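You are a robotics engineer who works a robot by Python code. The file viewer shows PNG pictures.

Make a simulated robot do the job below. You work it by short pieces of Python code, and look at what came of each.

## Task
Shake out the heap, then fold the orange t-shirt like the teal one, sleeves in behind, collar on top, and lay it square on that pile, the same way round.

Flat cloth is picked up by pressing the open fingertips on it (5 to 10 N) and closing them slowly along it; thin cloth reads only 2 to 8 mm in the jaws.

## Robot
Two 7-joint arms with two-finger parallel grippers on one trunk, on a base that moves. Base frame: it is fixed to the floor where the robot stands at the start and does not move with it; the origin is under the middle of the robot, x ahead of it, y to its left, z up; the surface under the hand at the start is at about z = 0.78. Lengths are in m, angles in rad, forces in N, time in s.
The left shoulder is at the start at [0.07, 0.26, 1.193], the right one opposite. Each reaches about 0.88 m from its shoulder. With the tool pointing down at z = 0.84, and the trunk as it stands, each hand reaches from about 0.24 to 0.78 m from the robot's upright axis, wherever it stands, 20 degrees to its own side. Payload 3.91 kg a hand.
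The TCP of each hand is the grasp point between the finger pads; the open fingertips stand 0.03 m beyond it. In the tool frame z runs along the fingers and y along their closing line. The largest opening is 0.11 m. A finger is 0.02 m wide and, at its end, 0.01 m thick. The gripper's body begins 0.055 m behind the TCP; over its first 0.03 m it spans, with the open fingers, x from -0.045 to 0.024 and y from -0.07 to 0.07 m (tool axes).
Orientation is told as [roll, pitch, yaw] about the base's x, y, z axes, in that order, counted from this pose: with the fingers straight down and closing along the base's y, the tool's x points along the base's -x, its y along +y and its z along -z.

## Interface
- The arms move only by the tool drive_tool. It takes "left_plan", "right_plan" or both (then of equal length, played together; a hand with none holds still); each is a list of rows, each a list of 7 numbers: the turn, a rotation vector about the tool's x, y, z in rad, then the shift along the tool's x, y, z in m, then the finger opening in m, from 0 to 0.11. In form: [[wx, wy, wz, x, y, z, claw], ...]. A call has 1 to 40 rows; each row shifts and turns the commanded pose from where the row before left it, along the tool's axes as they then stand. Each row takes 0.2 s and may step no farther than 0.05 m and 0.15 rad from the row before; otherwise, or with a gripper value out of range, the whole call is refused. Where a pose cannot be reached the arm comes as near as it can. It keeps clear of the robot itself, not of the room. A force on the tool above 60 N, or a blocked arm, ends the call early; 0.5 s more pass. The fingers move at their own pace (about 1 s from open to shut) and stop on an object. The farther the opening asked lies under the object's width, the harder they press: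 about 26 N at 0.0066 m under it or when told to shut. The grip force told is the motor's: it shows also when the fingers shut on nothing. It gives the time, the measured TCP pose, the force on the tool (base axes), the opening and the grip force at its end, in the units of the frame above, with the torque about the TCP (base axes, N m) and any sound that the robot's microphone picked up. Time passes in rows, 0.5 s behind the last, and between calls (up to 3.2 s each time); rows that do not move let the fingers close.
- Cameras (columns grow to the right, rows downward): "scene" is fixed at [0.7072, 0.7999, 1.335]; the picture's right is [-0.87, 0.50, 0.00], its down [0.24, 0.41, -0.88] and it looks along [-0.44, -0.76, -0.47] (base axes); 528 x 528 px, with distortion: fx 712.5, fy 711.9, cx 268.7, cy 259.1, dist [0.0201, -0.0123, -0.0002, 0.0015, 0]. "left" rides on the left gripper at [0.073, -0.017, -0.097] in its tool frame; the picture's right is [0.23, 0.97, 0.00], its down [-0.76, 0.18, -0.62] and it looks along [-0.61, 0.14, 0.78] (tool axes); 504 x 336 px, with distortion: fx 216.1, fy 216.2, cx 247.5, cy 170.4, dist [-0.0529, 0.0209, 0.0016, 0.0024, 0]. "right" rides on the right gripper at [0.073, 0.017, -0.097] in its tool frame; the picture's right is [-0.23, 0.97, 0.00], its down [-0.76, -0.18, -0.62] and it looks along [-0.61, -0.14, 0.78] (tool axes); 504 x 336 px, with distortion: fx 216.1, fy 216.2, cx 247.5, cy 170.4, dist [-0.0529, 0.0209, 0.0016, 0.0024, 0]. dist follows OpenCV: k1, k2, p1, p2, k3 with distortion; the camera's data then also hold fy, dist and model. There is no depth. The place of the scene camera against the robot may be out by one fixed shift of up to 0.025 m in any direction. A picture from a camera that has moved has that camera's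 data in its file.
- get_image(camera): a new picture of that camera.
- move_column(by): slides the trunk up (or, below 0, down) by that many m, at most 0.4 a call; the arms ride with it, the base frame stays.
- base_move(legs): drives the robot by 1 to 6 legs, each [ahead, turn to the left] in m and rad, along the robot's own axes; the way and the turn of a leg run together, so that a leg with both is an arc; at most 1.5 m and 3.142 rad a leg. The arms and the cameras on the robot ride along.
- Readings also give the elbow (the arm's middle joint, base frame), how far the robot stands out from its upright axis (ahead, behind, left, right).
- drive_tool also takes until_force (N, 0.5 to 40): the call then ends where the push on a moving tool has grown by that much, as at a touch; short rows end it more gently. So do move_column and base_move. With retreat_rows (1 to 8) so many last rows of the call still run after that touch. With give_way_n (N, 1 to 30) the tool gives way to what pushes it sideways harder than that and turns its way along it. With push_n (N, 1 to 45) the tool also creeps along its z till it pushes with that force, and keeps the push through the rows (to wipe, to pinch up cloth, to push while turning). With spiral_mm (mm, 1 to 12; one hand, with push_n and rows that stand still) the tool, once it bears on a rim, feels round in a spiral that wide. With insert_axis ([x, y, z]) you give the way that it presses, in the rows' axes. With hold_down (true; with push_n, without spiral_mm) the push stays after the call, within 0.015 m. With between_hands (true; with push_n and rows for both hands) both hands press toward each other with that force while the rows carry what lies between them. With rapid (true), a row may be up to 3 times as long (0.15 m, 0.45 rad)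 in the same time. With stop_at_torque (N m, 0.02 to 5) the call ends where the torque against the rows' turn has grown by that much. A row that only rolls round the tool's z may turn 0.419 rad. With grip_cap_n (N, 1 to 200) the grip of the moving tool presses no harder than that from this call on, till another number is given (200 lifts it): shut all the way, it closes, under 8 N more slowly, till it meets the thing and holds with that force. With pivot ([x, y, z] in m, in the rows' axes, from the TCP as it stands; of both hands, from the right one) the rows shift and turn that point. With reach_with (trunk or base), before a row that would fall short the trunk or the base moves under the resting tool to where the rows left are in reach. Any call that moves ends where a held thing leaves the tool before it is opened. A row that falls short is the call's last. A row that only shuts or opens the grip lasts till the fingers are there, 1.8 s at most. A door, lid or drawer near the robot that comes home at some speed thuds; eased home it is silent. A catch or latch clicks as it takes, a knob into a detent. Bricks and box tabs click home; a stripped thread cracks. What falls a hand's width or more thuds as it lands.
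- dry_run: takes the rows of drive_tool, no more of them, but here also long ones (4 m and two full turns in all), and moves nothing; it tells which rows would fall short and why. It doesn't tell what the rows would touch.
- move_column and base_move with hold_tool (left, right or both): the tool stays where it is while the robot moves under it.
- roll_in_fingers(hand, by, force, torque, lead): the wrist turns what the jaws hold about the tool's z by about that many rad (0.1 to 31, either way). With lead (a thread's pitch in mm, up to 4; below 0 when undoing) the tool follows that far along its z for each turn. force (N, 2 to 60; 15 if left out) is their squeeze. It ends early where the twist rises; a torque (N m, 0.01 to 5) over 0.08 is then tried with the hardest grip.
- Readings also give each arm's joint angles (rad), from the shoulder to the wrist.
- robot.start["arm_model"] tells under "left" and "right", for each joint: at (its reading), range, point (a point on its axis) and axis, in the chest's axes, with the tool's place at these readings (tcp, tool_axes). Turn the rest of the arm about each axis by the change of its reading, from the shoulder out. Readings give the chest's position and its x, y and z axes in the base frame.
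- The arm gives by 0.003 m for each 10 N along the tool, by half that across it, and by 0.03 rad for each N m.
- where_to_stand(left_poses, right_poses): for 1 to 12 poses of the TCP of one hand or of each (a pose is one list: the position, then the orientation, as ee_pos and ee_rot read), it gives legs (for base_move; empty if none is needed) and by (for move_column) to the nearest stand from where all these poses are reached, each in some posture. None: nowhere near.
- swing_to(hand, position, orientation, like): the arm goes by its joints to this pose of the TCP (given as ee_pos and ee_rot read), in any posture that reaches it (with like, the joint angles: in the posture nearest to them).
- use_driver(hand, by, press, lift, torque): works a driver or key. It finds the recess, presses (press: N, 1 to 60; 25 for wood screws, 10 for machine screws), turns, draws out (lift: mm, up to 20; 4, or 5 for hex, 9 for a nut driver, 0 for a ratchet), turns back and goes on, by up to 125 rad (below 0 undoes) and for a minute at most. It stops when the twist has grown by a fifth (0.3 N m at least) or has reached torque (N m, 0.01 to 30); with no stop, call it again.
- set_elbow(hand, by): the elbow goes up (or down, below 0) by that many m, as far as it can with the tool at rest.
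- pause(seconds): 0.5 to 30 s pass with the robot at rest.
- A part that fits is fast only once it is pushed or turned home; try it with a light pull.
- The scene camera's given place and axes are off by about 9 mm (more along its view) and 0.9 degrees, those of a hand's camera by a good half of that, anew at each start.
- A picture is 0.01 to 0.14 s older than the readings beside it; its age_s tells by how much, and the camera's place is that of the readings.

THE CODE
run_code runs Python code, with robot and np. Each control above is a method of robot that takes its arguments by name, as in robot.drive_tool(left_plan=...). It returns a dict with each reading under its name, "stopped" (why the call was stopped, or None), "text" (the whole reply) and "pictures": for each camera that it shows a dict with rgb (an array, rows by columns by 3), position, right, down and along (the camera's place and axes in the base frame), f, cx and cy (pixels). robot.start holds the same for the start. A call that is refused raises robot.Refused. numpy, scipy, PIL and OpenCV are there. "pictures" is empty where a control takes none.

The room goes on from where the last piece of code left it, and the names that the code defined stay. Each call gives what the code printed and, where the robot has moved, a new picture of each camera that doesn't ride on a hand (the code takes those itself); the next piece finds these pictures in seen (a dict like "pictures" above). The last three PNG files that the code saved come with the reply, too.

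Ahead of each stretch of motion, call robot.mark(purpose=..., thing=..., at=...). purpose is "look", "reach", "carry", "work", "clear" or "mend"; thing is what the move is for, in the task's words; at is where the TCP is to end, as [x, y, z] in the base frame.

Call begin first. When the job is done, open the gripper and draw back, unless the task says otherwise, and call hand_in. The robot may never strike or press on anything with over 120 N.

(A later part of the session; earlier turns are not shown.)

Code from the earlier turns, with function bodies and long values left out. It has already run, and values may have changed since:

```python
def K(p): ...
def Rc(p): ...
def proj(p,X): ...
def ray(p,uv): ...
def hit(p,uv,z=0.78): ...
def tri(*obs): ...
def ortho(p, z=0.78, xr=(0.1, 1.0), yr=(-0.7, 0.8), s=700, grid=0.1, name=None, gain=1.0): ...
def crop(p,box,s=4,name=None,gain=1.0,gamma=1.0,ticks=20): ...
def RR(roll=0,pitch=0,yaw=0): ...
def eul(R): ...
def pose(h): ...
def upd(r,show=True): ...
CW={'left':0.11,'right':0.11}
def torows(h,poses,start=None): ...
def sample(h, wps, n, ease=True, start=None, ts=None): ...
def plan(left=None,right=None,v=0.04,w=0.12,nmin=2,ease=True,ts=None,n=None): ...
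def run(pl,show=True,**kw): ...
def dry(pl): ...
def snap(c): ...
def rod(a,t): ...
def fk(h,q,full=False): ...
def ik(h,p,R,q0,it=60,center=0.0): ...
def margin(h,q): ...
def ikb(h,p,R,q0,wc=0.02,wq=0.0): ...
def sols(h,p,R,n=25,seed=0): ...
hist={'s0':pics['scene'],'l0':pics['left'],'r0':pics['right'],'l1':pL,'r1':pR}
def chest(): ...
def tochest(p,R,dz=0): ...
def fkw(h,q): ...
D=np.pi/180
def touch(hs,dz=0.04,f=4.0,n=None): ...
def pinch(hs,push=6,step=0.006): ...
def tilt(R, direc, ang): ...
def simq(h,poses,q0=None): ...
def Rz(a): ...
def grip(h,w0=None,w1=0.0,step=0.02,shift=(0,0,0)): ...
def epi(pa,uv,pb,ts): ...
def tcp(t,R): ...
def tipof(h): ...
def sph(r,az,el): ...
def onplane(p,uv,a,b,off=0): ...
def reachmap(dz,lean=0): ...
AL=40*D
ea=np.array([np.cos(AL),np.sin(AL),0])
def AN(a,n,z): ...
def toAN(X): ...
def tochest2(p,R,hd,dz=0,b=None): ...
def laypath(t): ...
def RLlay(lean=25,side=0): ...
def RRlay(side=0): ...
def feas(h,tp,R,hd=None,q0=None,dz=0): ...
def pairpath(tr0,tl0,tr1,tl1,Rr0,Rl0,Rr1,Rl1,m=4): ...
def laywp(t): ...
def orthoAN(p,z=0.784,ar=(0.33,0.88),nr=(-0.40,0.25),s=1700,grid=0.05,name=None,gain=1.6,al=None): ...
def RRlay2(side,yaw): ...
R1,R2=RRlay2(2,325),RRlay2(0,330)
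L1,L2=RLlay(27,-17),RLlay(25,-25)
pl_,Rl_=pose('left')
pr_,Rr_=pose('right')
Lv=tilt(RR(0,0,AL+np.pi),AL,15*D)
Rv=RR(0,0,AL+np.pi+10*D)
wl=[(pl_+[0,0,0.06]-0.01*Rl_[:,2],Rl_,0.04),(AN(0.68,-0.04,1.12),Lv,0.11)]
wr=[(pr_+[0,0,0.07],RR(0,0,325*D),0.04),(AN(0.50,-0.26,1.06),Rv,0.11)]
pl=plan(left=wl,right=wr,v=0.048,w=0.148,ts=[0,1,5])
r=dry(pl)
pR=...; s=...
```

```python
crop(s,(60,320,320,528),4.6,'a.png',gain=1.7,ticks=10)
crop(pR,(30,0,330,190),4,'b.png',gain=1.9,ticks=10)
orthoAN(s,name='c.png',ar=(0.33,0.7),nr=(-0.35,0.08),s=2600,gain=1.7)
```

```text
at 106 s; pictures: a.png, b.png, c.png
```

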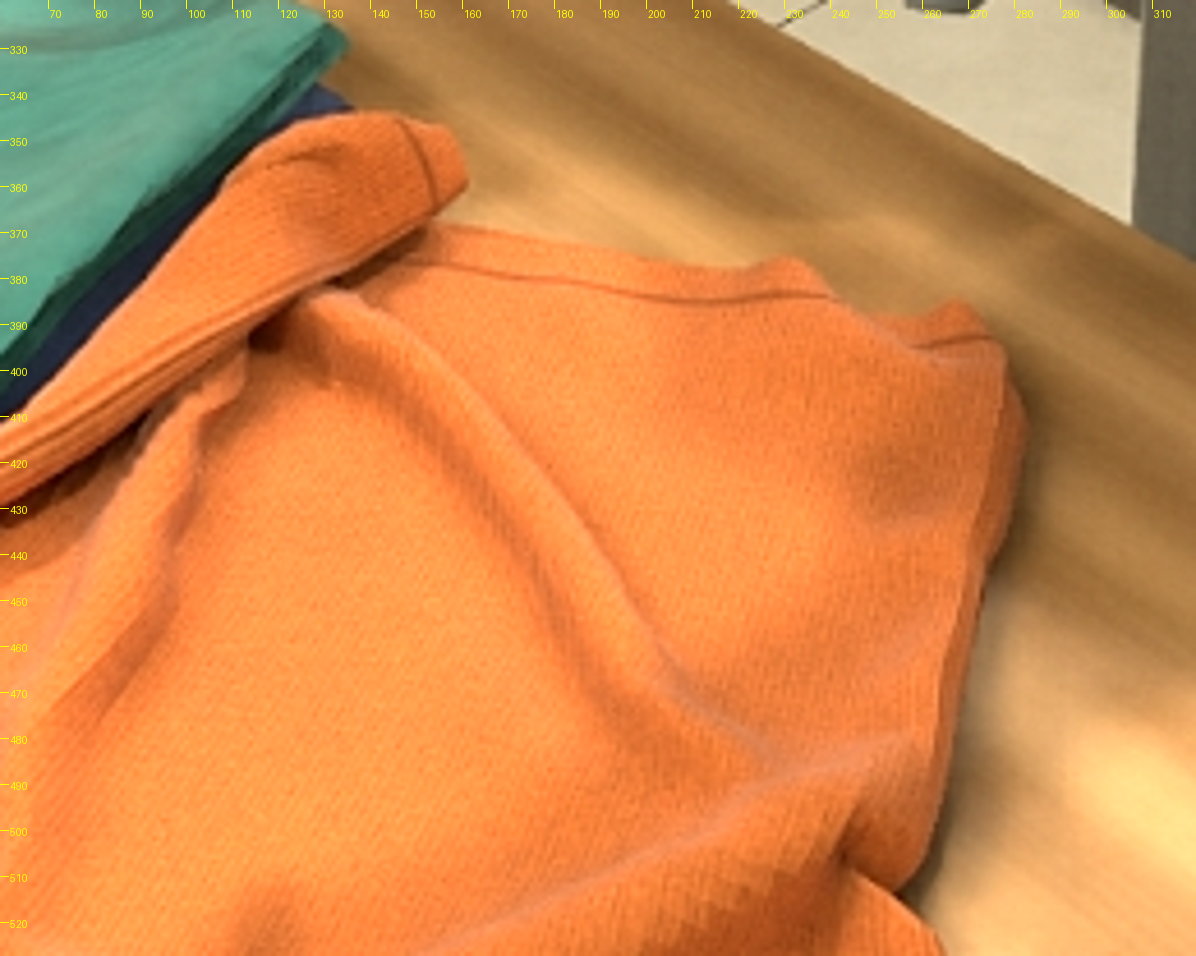

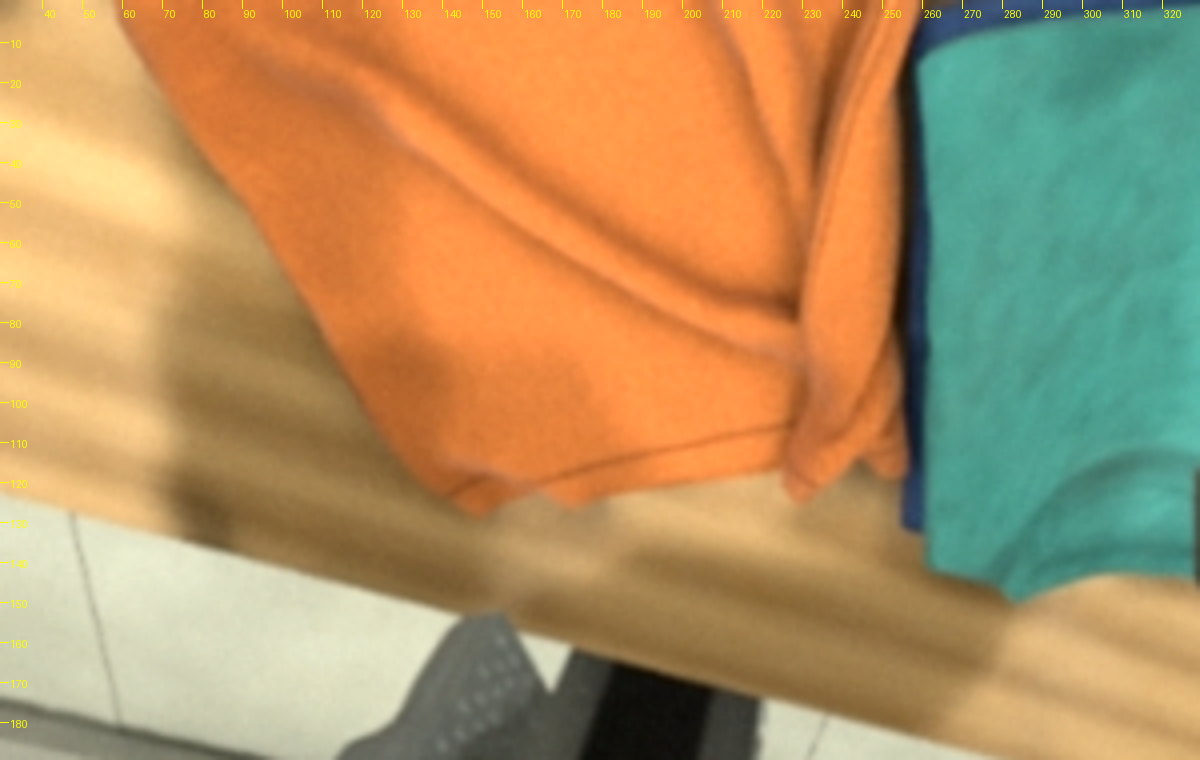

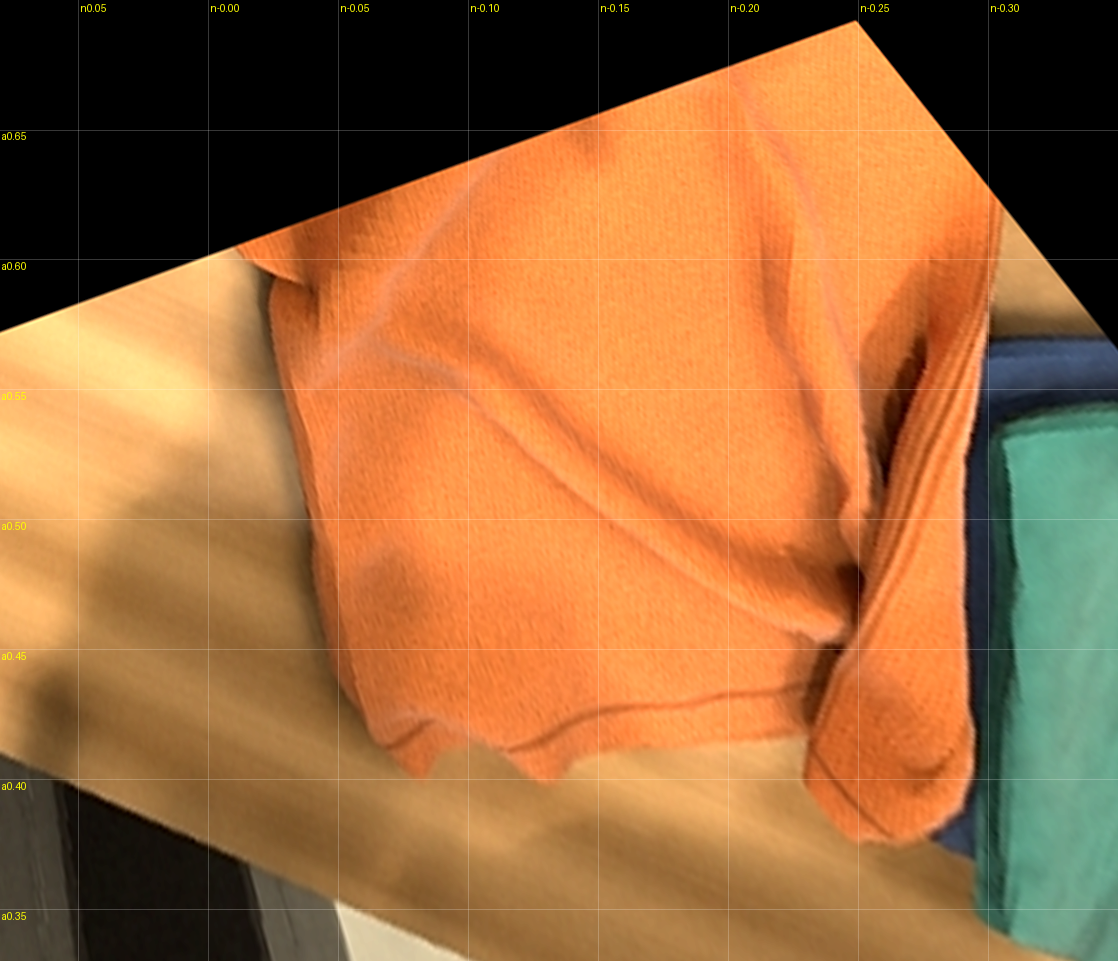

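```python
def pinch2(hs,push=6,step=0.006):
    # close slowly while pressing; the last row is a plain shut from at least 0.012
    n=int(np.ceil((max(CW[h] for h in hs)-0.013)/step))
    pl={h+'_plan':[[0,0,0,0,0,0,float(CW[h])]]*2+[[0,0,0,0,0,0,float(CW[h]+(0.013-CW[h])*(i+1)/n)] for i in range(n)]+[[0,0,0,0,0,0,0.]] for h in hs}
    return run(pl,push_n=push)
Rg=RR(0,0,AL+90*D); G=AN(0.426,-0.155,0)
pl=plan(right=[(G+[0,0,0.89],Rg,0.046),(G+[0,0,0.828],Rg,0.046)],v=0.04,w=0.148,ts=[0,4,5])
r=dry(pl)
if 'short' not in r['text']:
    robot.mark(purpose="mend",thing="tucked side of the orange t-shirt",at=[float(x) for x in G+[0,0,0.812]])
    run(pl,show=False); touch(['right'],0.025)
    pR=snap('right');crop(pR,(100,0,400,240),3,'b.png',gain=1.9)
    pinch2(['right'])
    p,R=pose('right')
    run(plan(right=[(p+[0,0,0.05]+0.008*ea,R,0),(p+[0,0,0.125]+0.04*ea,R,0)],v=0.035))
    s=snap('scene');crop(s,(100,260,360,528),4,'a.png',gain=1.7)
    pR=snap('right');crop(pR,(100,0,400,240),3,'c.png',gain=1.9)
```

```text
19 rows: every row is in reach
t 111.9 stopped: stopped in row 5 (right hand): the force on the tool changed by as much as was asked; the commanded pose now lies on the row's line, as far along as the tool got
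  left [0.5478 0.4075 1.1196] [-2.000e-03  2.600e-01 -2.443e+00] F [-0.1, 0.0, 0.9] w 0.11 g 0.1 q [ 2.23  0.16 -2.01  1.63 -1.23  0.37  0.03]
  right [0.4259 0.1567 0.8121] [-9.000e-03 -2.000e-03  2.269e+00] F [0.0, -0.1, 2.1] w 0.0456 g 0.0 q [ 1.67 -0.07 -2.2   2.13 -0.97 -0.23  1.92]
t 120.1 stopped: None
  left [0.5476 0.4074 1.1198] [-2.000e-03  2.600e-01 -2.443e+00] F [-0.1, 0.6, 0.6] w 0.11 g 0.1 q [ 2.23  0.16 -2.01  1.63 -1.23  0.37  0.03]
  right [0.4261 0.1568 0.812 ] [-0.004 -0.005  2.267] F [0.2, -0.7, 7.3] w 0.0046 g 8.0 q [ 1.67 -0.06 -2.19  2.12 -0.97 -0.23  1.92]
t 121.6 stopped: None
  left [0.5479 0.4075 1.1197] [-2.000e-03  2.600e-01 -2.443e+00] F [-0.1, 0.1, 1.0] w 0.11 g 0.1 q [ 2.23  0.16 -2.01  1.63 -1.23  0.37  0.03]
  right [0.4565 0.1826 0.9355] [-2.000e-03 -7.000e-03  2.265e+00] F [0.3, 0.0, -0.2] w 0.0046 g 8.2 q [ 1.95  0.03 -2.01  2.15 -1.01  0.1   1.9 ]
at 122 s; pictures: scene, b.png, a.png, c.png
```

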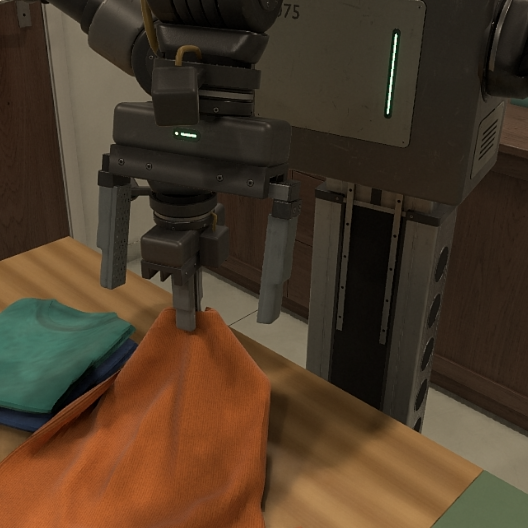

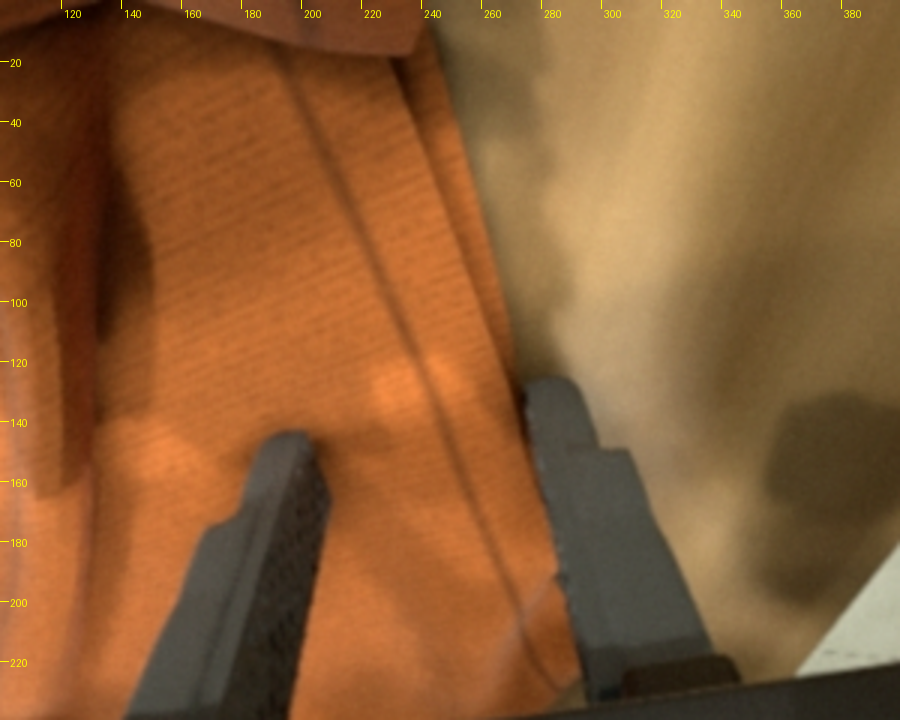

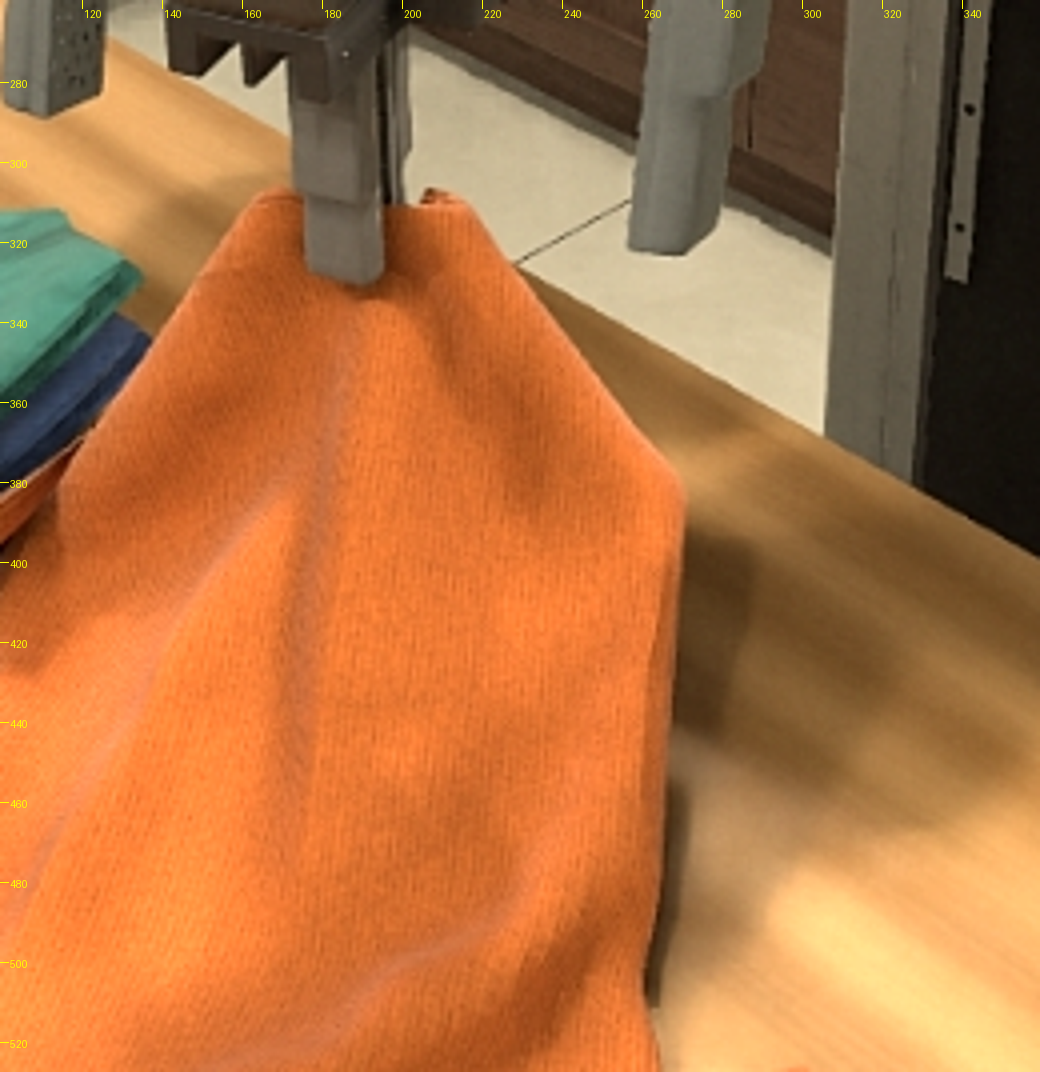

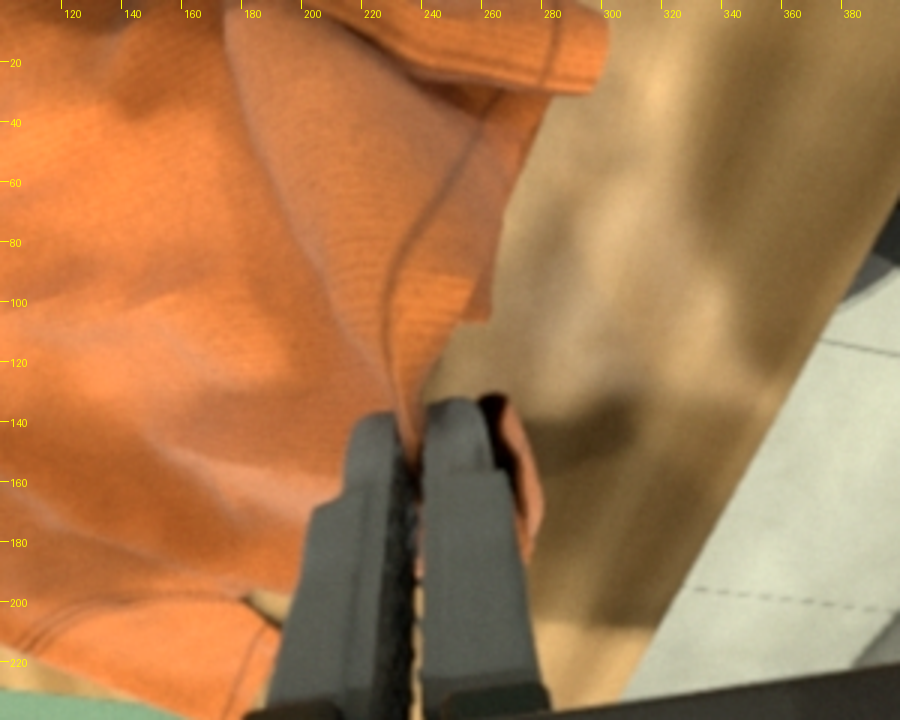

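```python
hist['r22']=pR;hist['s22']=s
crop(pR,(200,0,330,220),5,'a.png',gain=2.2,ticks=10)
pL=snap('left');hist['l22']=pL;orthoAN(pL,name='b.png')
for z in (0.783,0.82,0.86): print(z,np.round(toAN(hit(pR,(263,107),z)),3),np.round(toAN(hit(pR,(265,131),z)),3),np.round(toAN(hit(pR,(280,167),z)),3),np.round(toAN(hit(s,(270,381),z)),3))
print(toAN(tipof('right')))
```

```text
0.783 [ 0.456 -0.122  0.783] [ 0.459 -0.089  0.783] [ 0.448 -0.026  0.783] [ 0.391 -0.082  0.783]
0.82 [ 0.455 -0.137  0.82 ] [ 0.458 -0.109  0.82 ] [ 0.449 -0.056  0.82 ] [ 0.436 -0.066  0.82 ]
0.86 [ 0.454 -0.154  0.86 ] [ 0.456 -0.131  0.86 ] [ 0.449 -0.088  0.86 ] [ 0.484 -0.049  0.86 ]
[ 0.46711691 -0.153399    0.91350058]
at 123 s; pictures: a.png, b.png
```

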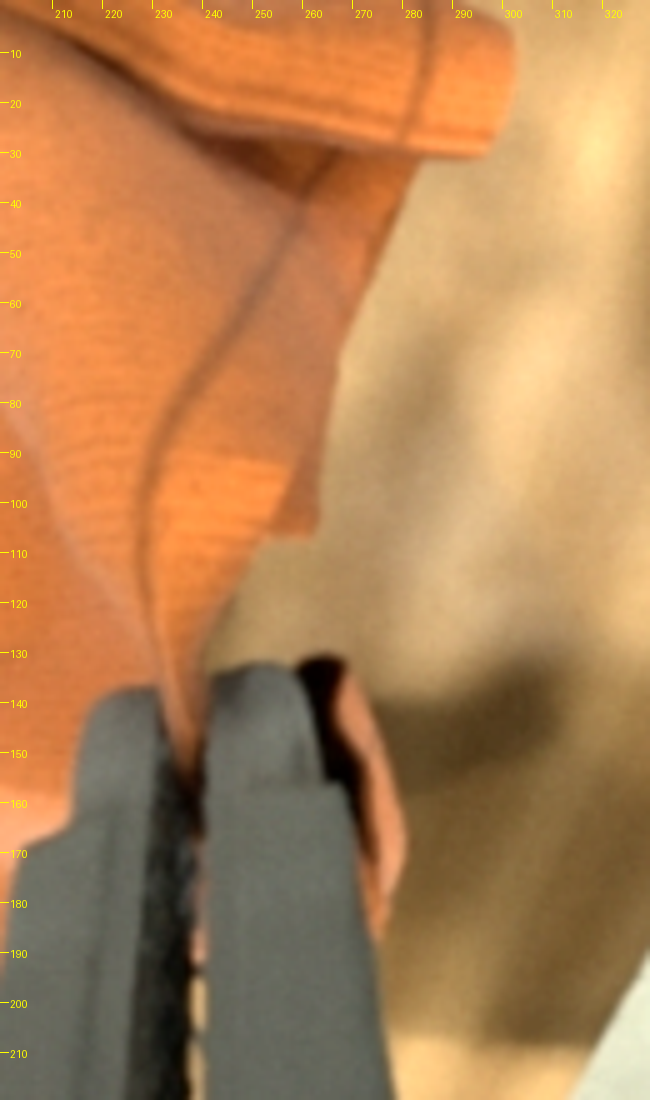

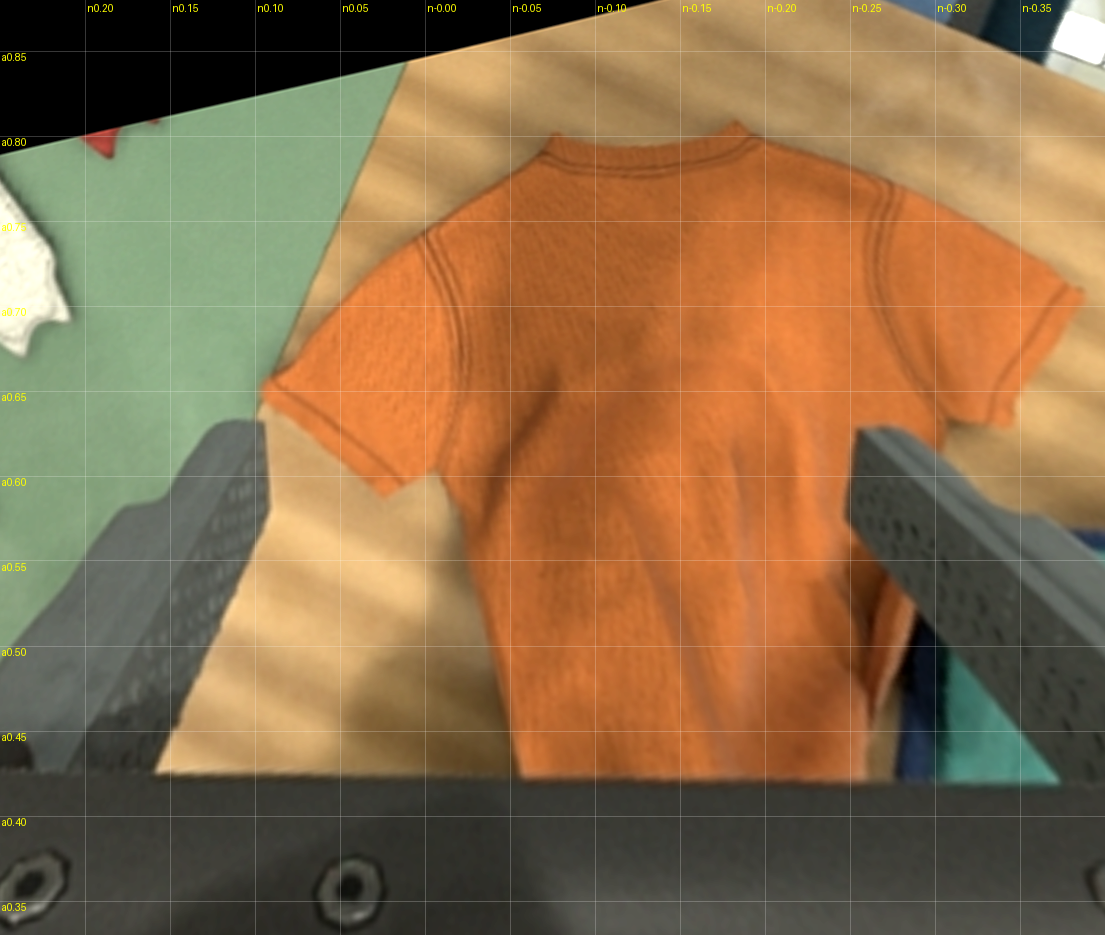

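```python
p,R=pose('right')
w=[(tcp(AN(0.487,-0.165,0.955),R),R,0),(tcp(AN(0.478,-0.215,0.925),R),R,0),(tcp(AN(0.468,-0.25,0.885),R),R,0)]
pl=plan(right=w,v=0.028)
r=dry(pl)
if 'short' not in r['text']:
    robot.mark(purpose="mend",thing="tucked side of the orange t-shirt",at=[float(x) for x in w[-1][0]])
    run(pl)
    s=snap('scene');crop(s,(60,260,320,528),4,'a.png',gain=1.7)
    pR=snap('right');crop(pR,(100,0,400,240),3,'c.png',gain=1.9)
    pL=snap('left');orthoAN(pL,name='b.png')
```

```text
9 rows: every row is in reach
t 125.0 stopped: None
  left [0.5478 0.4076 1.1197] [-2.000e-03  2.600e-01 -2.443e+00] F [0.0, 0.3, 0.7] w 0.11 g 0.0 q [ 2.23  0.16 -2.01  1.64 -1.23  0.37  0.03]
  right [0.5196 0.1087 0.9067] [-2.000e-03 -7.000e-03  2.265e+00] F [0.0, 0.2, 0.1] w 0.0046 g 8.3 q [ 1.9   0.28 -2.12  2.24 -1.01 -0.02  1.7 ]
at 125 s; pictures: scene, a.png, c.png, b.png
```

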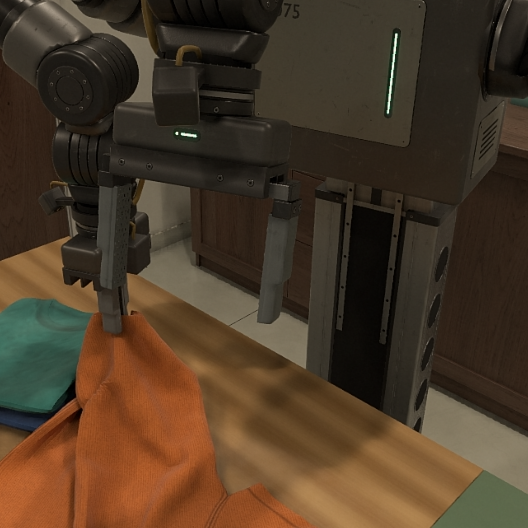

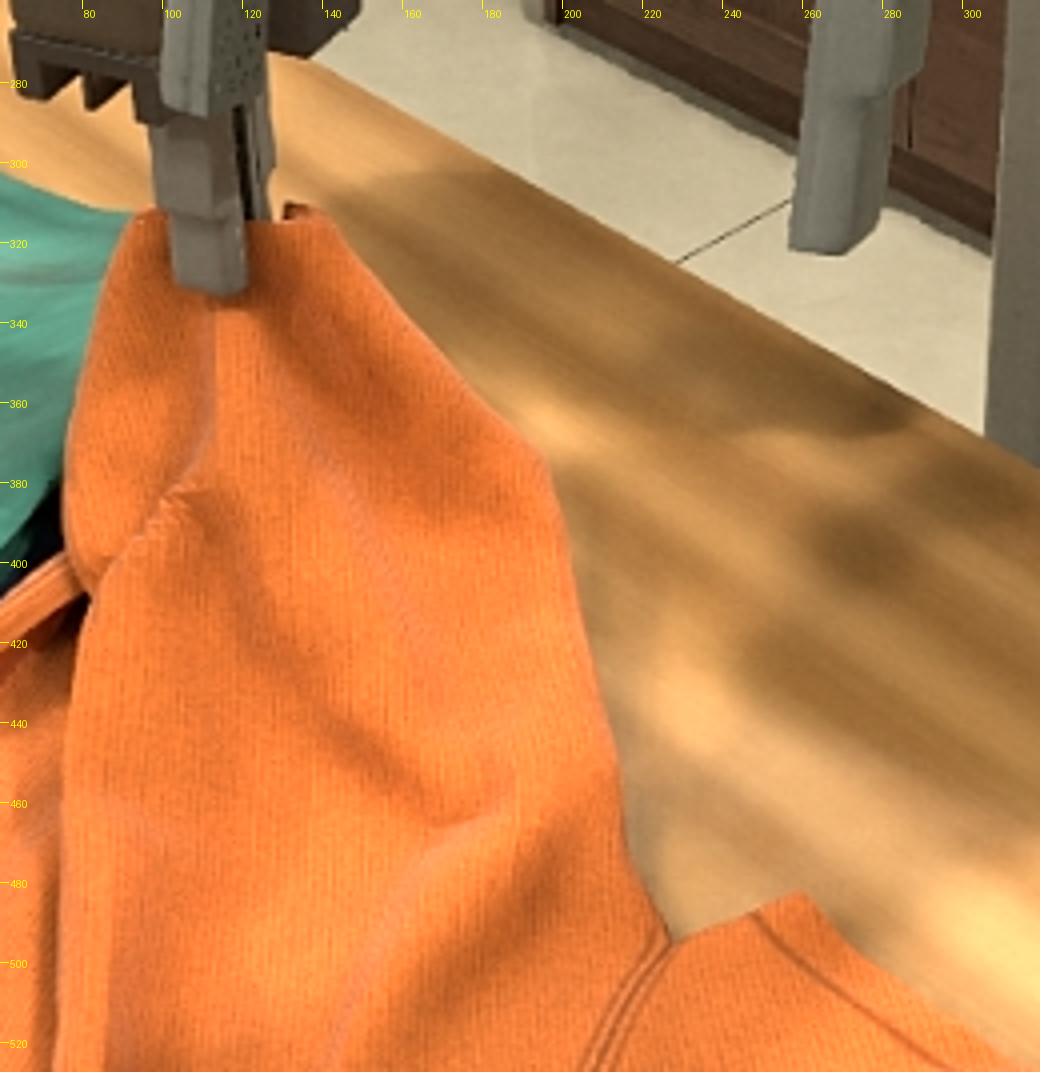

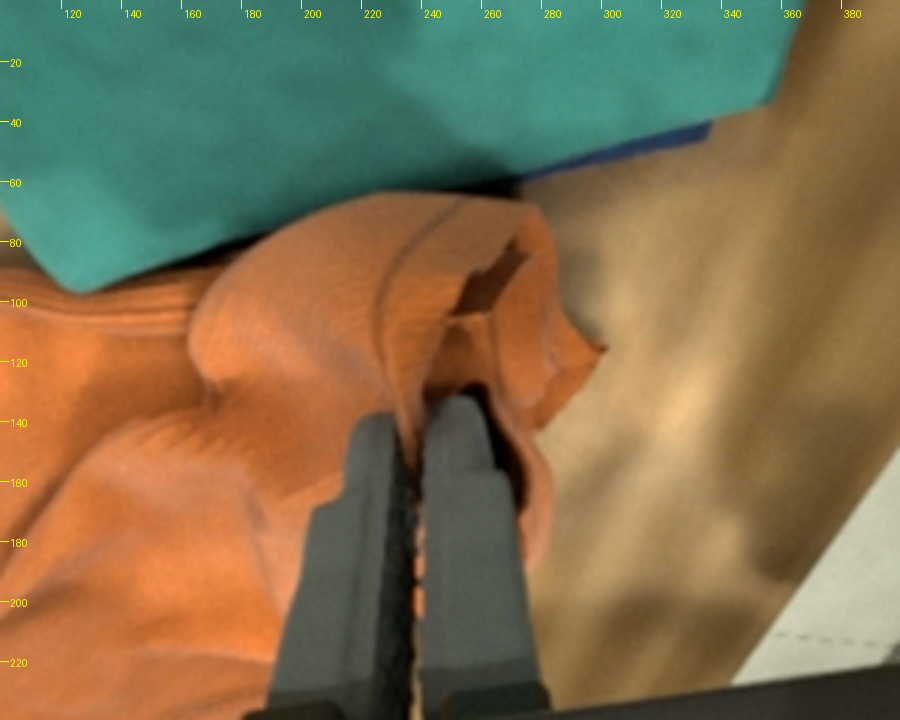

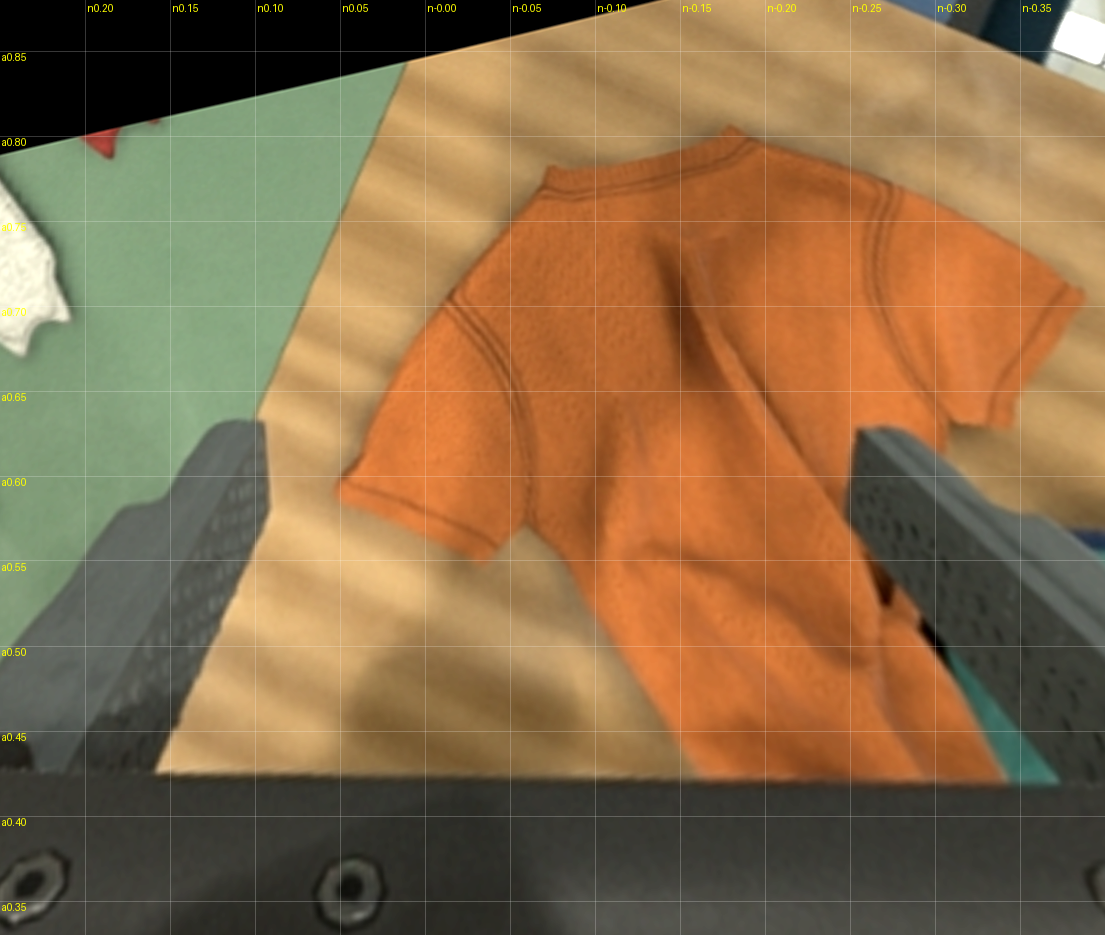

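```python
p,R=pose('right')
wr=[(tcp(AN(0.465,-0.18,0.915),R),R,0),(tcp(AN(0.455,-0.095,0.915),R),R,0)]
Lc=tilt(RR(0,0,AL-80*D),AL-80*D,50*D)
wl=[(tcp(AN(0.55,0.07,1.02),tilt(RR(0,0,AL-130*D),AL-80*D,25*D)),tilt(RR(0,0,AL-130*D),AL-80*D,25*D),0.08),(tcp(AN(0.425,0.085,0.895),Lc),Lc,0.07)]
pl=plan(left=wl,right=wr,v=0.04,w=0.14,ts=[0,1,2])
r=dry(pl)
if 'short' not in r['text']:
    robot.mark(purpose="mend",thing="curled hem corner of the orange t-shirt",at=[float(x) for x in wl[-1][0]])
    run(pl)
    s=snap('scene');hist['s23']=s
    pR=snap('right');hist['r23']=pR;crop(pR,(100,0,400,240),3,'c.png',gain=1.9)
    pL=snap('left');hist['l23']=pL;crop(pL,(80,0,440,240),3.4,'b.png',gain=1.9)
```

```text
19 rows: left hand would fall short: row 13, 14, 15, 16, 17, 19 (row 13: joint 4 at its end (1 is at the shoulder); short by 0.017 m and 0.087 rad; the last pose is in reach with the trunk moved by 0.05 m; with reach_with the robot looks for a place from which the rows are in reach)
at 125 s; pictures: scene
```

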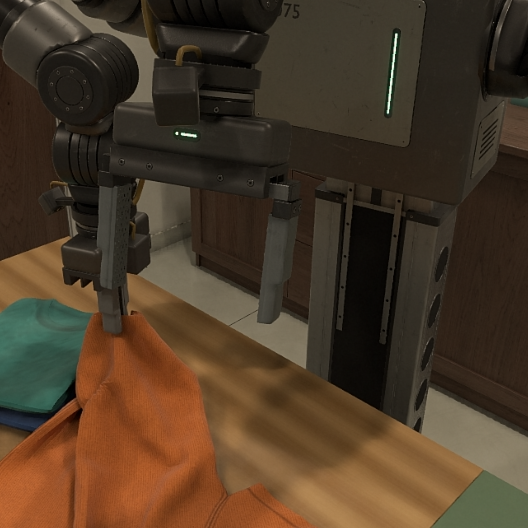

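```python
for az,aa,tl_ in [(-95,0.44,50),(-100,0.45,50),(-105,0.46,50),(-100,0.45,40)]:
    Lc=tilt(RR(0,0,AL+az*D),AL+az*D,tl_*D); Lm=tilt(RR(0,0,AL-140*D),AL+az*D,22*D)
    wl=[(tcp(AN(0.57,0.06,1.0),Lm),Lm,0.08),(tcp(AN(aa,0.085,0.885),Lc),Lc,0.07)]
    pl=plan(left=wl,right=wr,v=0.04,w=0.14,ts=[0,1,2])
    r=dry(pl)
    if 'short' not in r['text']: break
if 'short' not in r['text']:
    robot.mark(purpose="mend",thing="curled hem corner of the orange t-shirt",at=[float(x) for x in wl[-1][0]])
    run(pl)
    s=snap('scene');hist['s23']=s
    pR=snap('right');hist['r23']=pR;crop(pR,(100,0,400,240),3,'c.png',gain=1.9)
    pL=snap('left');hist['l23']=pL;crop(pL,(80,0,440,240),3.4,'b.png',gain=1.9)
```

```text
17 rows: every row is in reach
t 129.2 stopped: None
  left [0.2726 0.3618 0.8992] [ 0.    -0.871 -0.96 ] F [2.7, 1.1, 1.3] w 0.069 g 0.1 q [ 1.39  1.25 -1.97  2.45 -0.42 -0.06  0.98]
  right [0.4093 0.2202 0.936 ] [-2.000e-03 -5.000e-03  2.265e+00] F [0.2, 0.2, 0.0] w 0.0046 g 8.3 q [ 1.94 -0.12 -1.95  2.08 -1.02  0.12  2.  ]
at 129 s; pictures: scene, c.png, b.png
```

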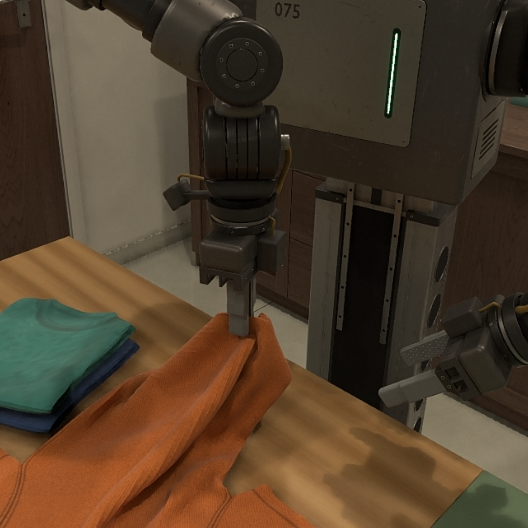

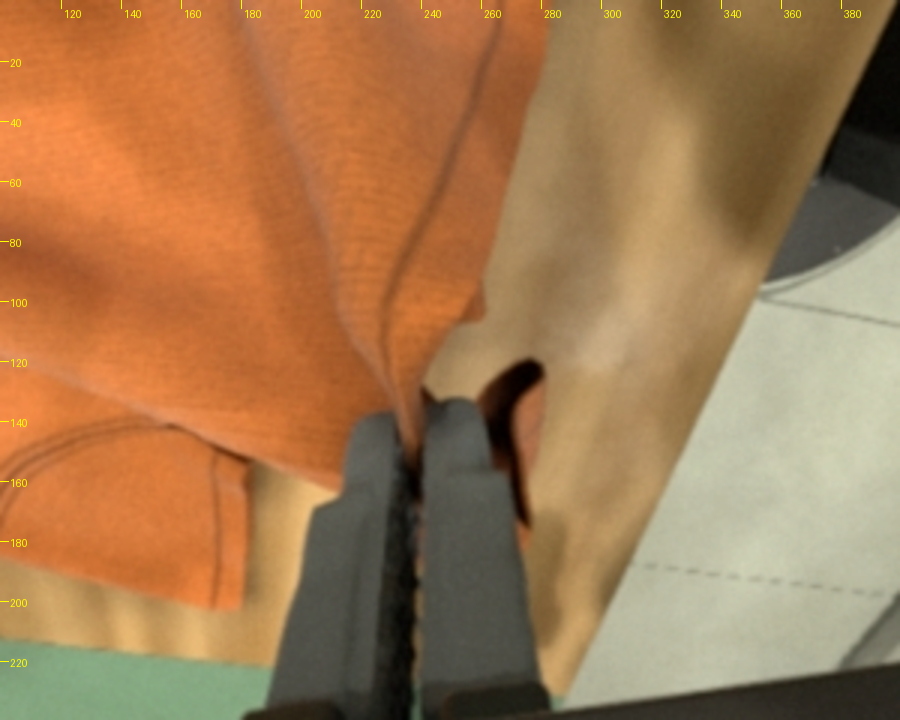

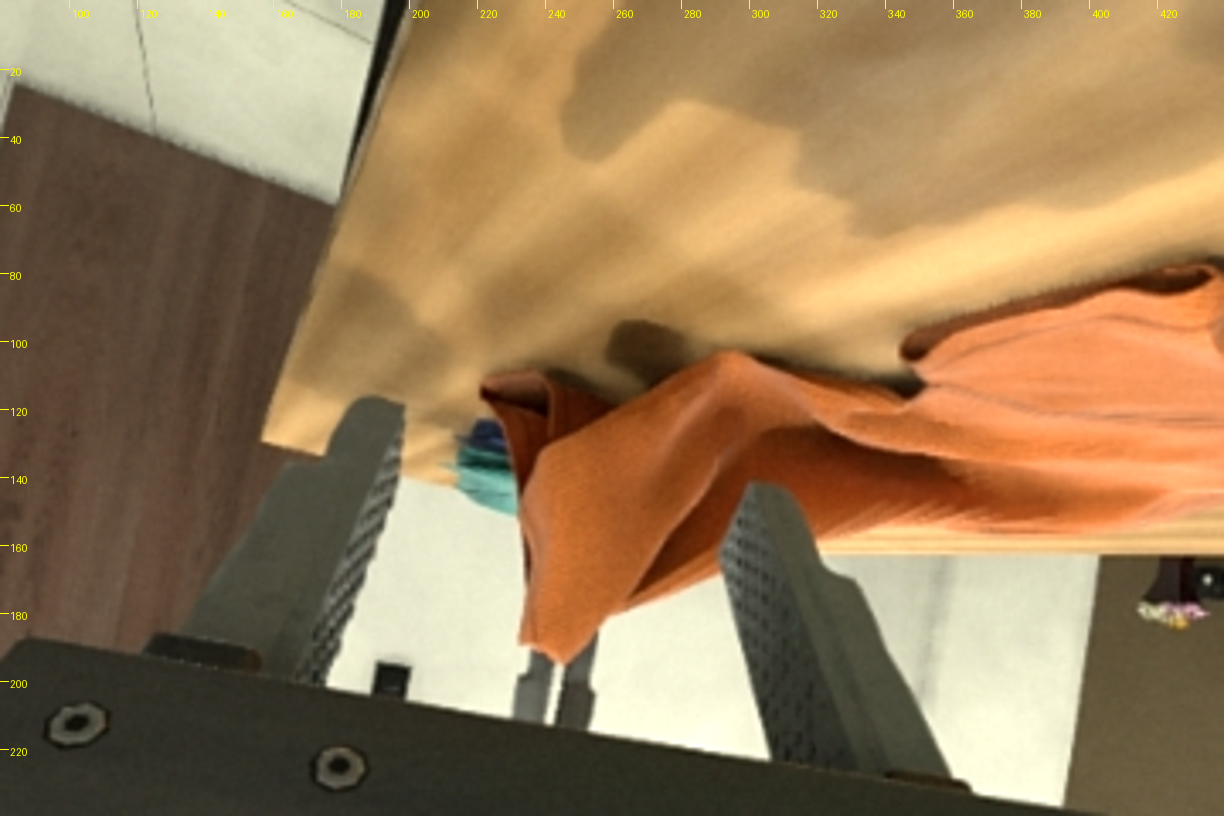

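```python
l23,r23,s23=hist['l23'],hist['r23'],hist['s23']
crop(l23,(205,90,345,205),8,'a.png',gain=2.0,ticks=10)
crop(s23,(190,295,320,470),6,'b.png',gain=2.0,ticks=10)
crop(r23,(220,90,310,200),8,'c.png',gain=2.3,ticks=10)
X,e=tri((l23,(238,133)),(s23,(291,381)));print('fold',toAN(X),e)
print('touch',toAN(hit(l23,(294,103),0.783)),toAN(hit(s23,(254,428),0.783)),'H2',toAN(hit(l23,(235,109),0.783)))
epi(r23,(277,120),l23,(0.17,0.19,0.21,0.23))
epi(r23,(277,120),s23,(0.17,0.19,0.21,0.23))
epi(r23,(261,106),l23,(0.14,0.17,0.2,0.23,0.26))
```

```text
fold [ 0.43734905 -0.03981837  0.84265022] [0.011445593808918223, 0.011445593808918226]
touch [ 0.50305169 -0.08548522  0.783     ] [ 0.47778564 -0.07035345  0.783     ] H2 [ 0.41490725 -0.16781365  0.783     ]
(277, 120) [([0.39, 0.209, 0.881], [235.0, 160.0]), ([0.384, 0.215, 0.863], [237.0, 147.0]), ([0.377, 0.222, 0.845], [239.0, 133.0]), ([0.371, 0.228, 0.827], [241.0, 119.0])]
(277, 120) [([0.39, 0.209, 0.881], [251.0, 332.0]), ([0.384, 0.215, 0.863], [258.0, 346.0]), ([0.377, 0.222, 0.845], [266.0, 360.0]), ([0.371, 0.228, 0.827], [274.0, 374.0])]
(261, 106) [([0.412, 0.197, 0.903], [239.0, 176.0]), ([0.405, 0.206, 0.876], [242.0, 158.0]), ([0.398, 0.216, 0.848], [247.0, 139.0]), ([0.391, 0.225, 0.82], [251.0, 119.0]), ([0.385, 0.234, 0.793], [256.0, 97.0])]
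at 129 s; pictures: a.png, b.png, c.png
```

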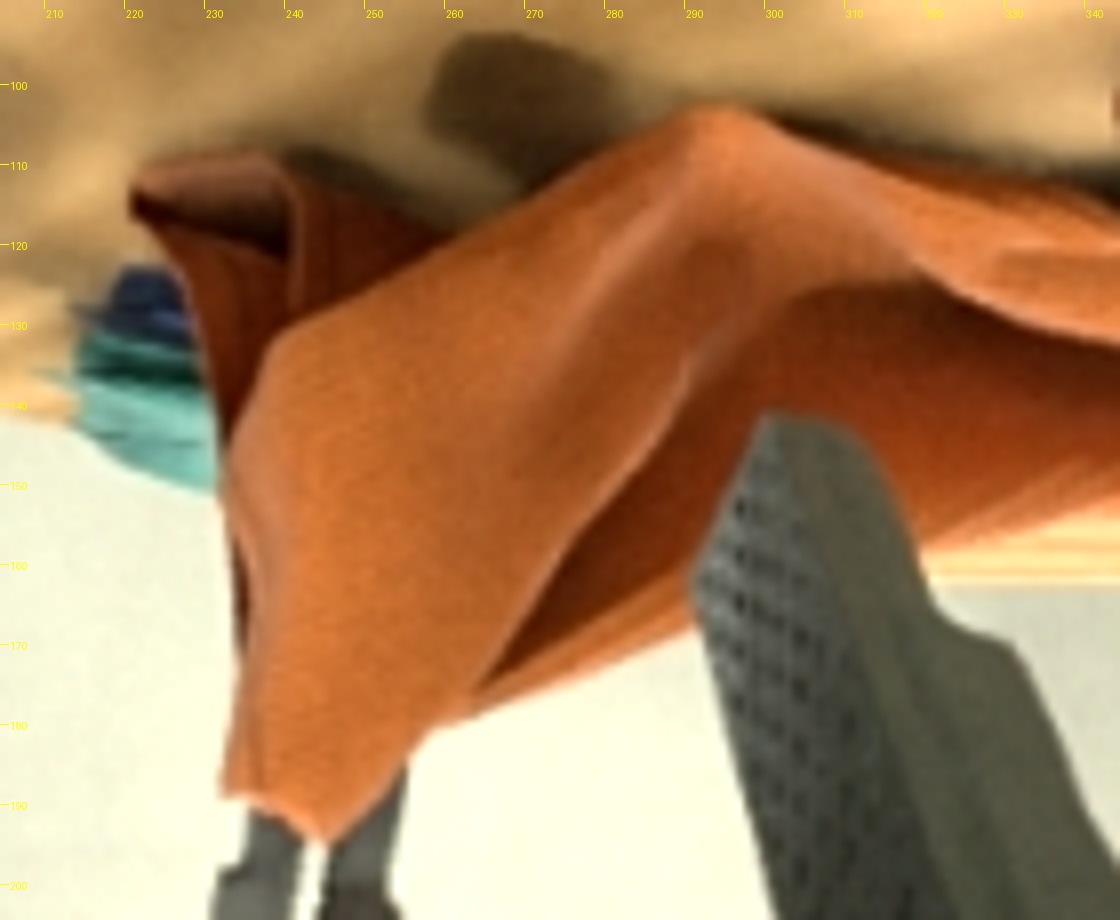

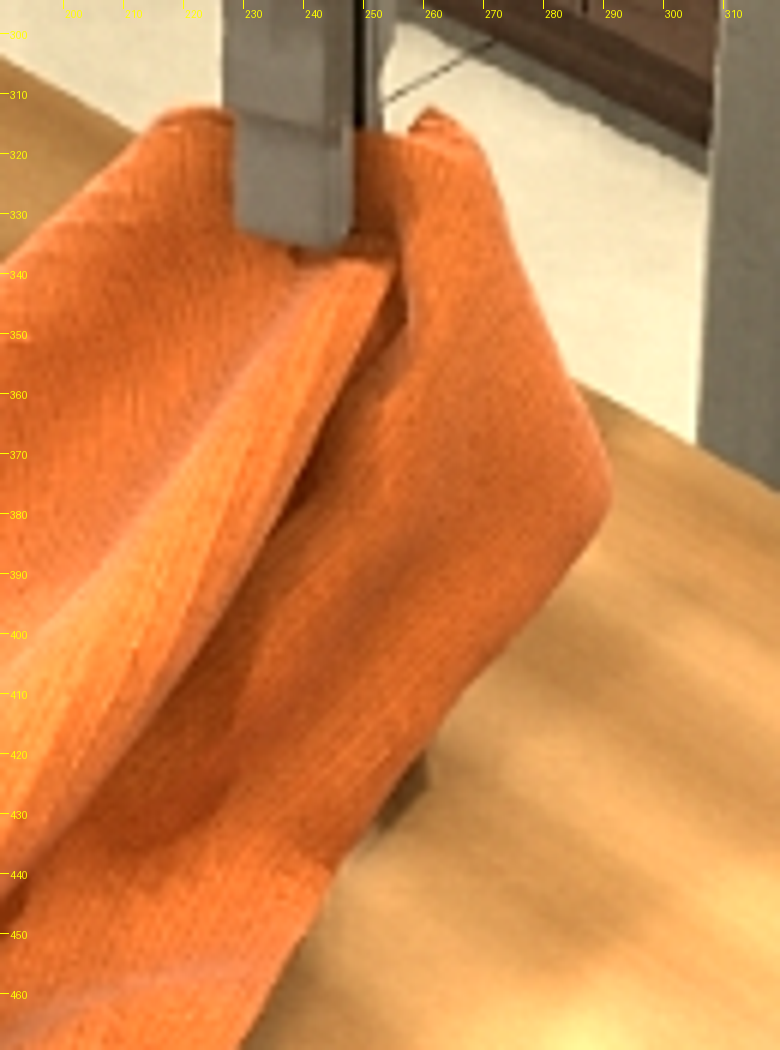

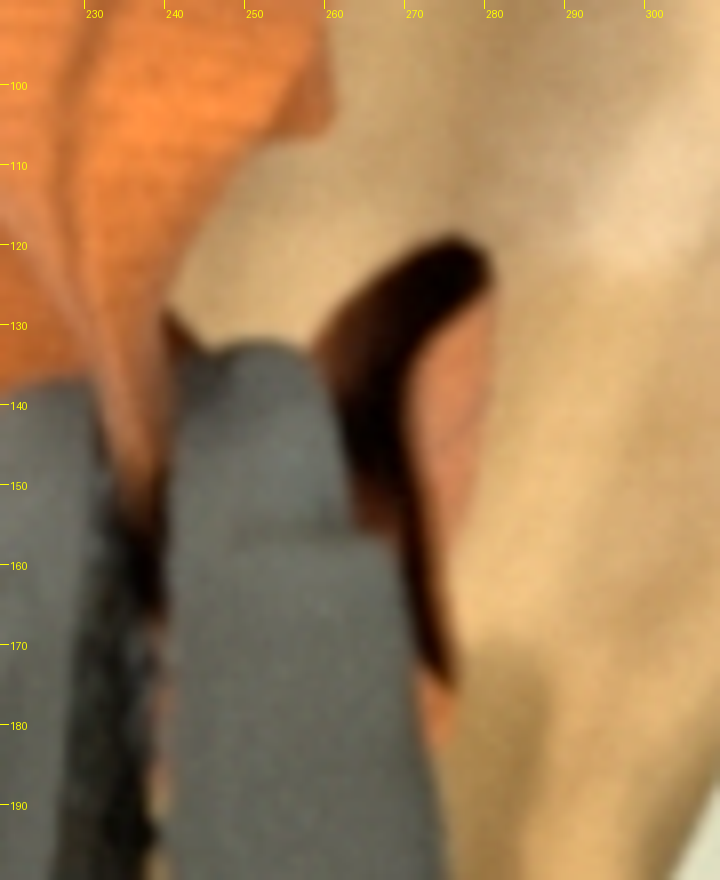

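```python
p,R=pose('right')
Lv=RR(0,0,AL-165*D); Lm=tilt(RR(0,0,AL-125*D),AL-100*D,28*D)
wr=[(tcp(AN(0.432,-0.085,0.86),R),R,0),(tcp(AN(0.422,-0.095,0.80),R),R,0)]
wl=[(tcp(AN(0.47,0.10,0.94),Lm),Lm,0.07),(tcp(AN(0.48,0.09,0.98),Lv),Lv,0.07)]
pl=plan(left=wl,right=wr,v=0.03,w=0.14,ts=[0,1,2])
pl['left_plan'].append([0,0,0,0,0,0,0.07]);pl['right_plan'].append([0,0,0,0,0,0,0.05])
r=dry(pl)
if 'short' not in r['text']:
    robot.mark(purpose="work",thing="hem of the orange t-shirt",at=[float(x) for x in wr[-1][0]])
    run(pl,show=False)
    p,R=pose('right'); Rv=RR(0,0,AL+165*D)
    robot.mark(purpose="reach",thing="hem corners of the orange t-shirt",at=[float(x) for x in AN(0.46,-0.22,0.97)])
    pl=plan(right=[(p+[0,0,0.055],R,0.05),(AN(0.46,-0.22,0.98),Rv,0.07)],v=0.045,w=0.148,ts=[0,1,4])
    run(pl)
    s=snap('scene');hist['s24']=s;crop(s,(60,300,340,528),4.2,'a.png',gain=1.7,ticks=10)
    pL=snap('left');hist['l24']=pL;orthoAN(pL,name='b.png',ar=(0.33,0.6),nr=(-0.3,0.15),s=2400)
    pR=snap('right');hist['r24']=pR;orthoAN(pR,name='c.png',ar=(0.33,0.6),nr=(-0.35,0.1),s=2400,gain=1.8)
```

```text
17 rows: every row is in reach
t 137.2 stopped: None
  left [0.3098 0.3778 1.0019] [-2.000e-03 -3.000e-03 -2.183e+00] F [-0.3, 0.5, 0.1] w 0.069 g 0.0 q [ 2.23  0.44 -2.14  2.51 -0.96  0.16  0.8 ]
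  right [0.4942 0.127  0.9809] [ 0.    -0.003 -2.707] F [0.1, 0.1, -0.1] w 0.0694 g 0.1 q [ 2.04  0.24 -1.97  2.29 -1.07  0.18  0.52]
at 137 s; pictures: scene, a.png, b.png, c.png
```

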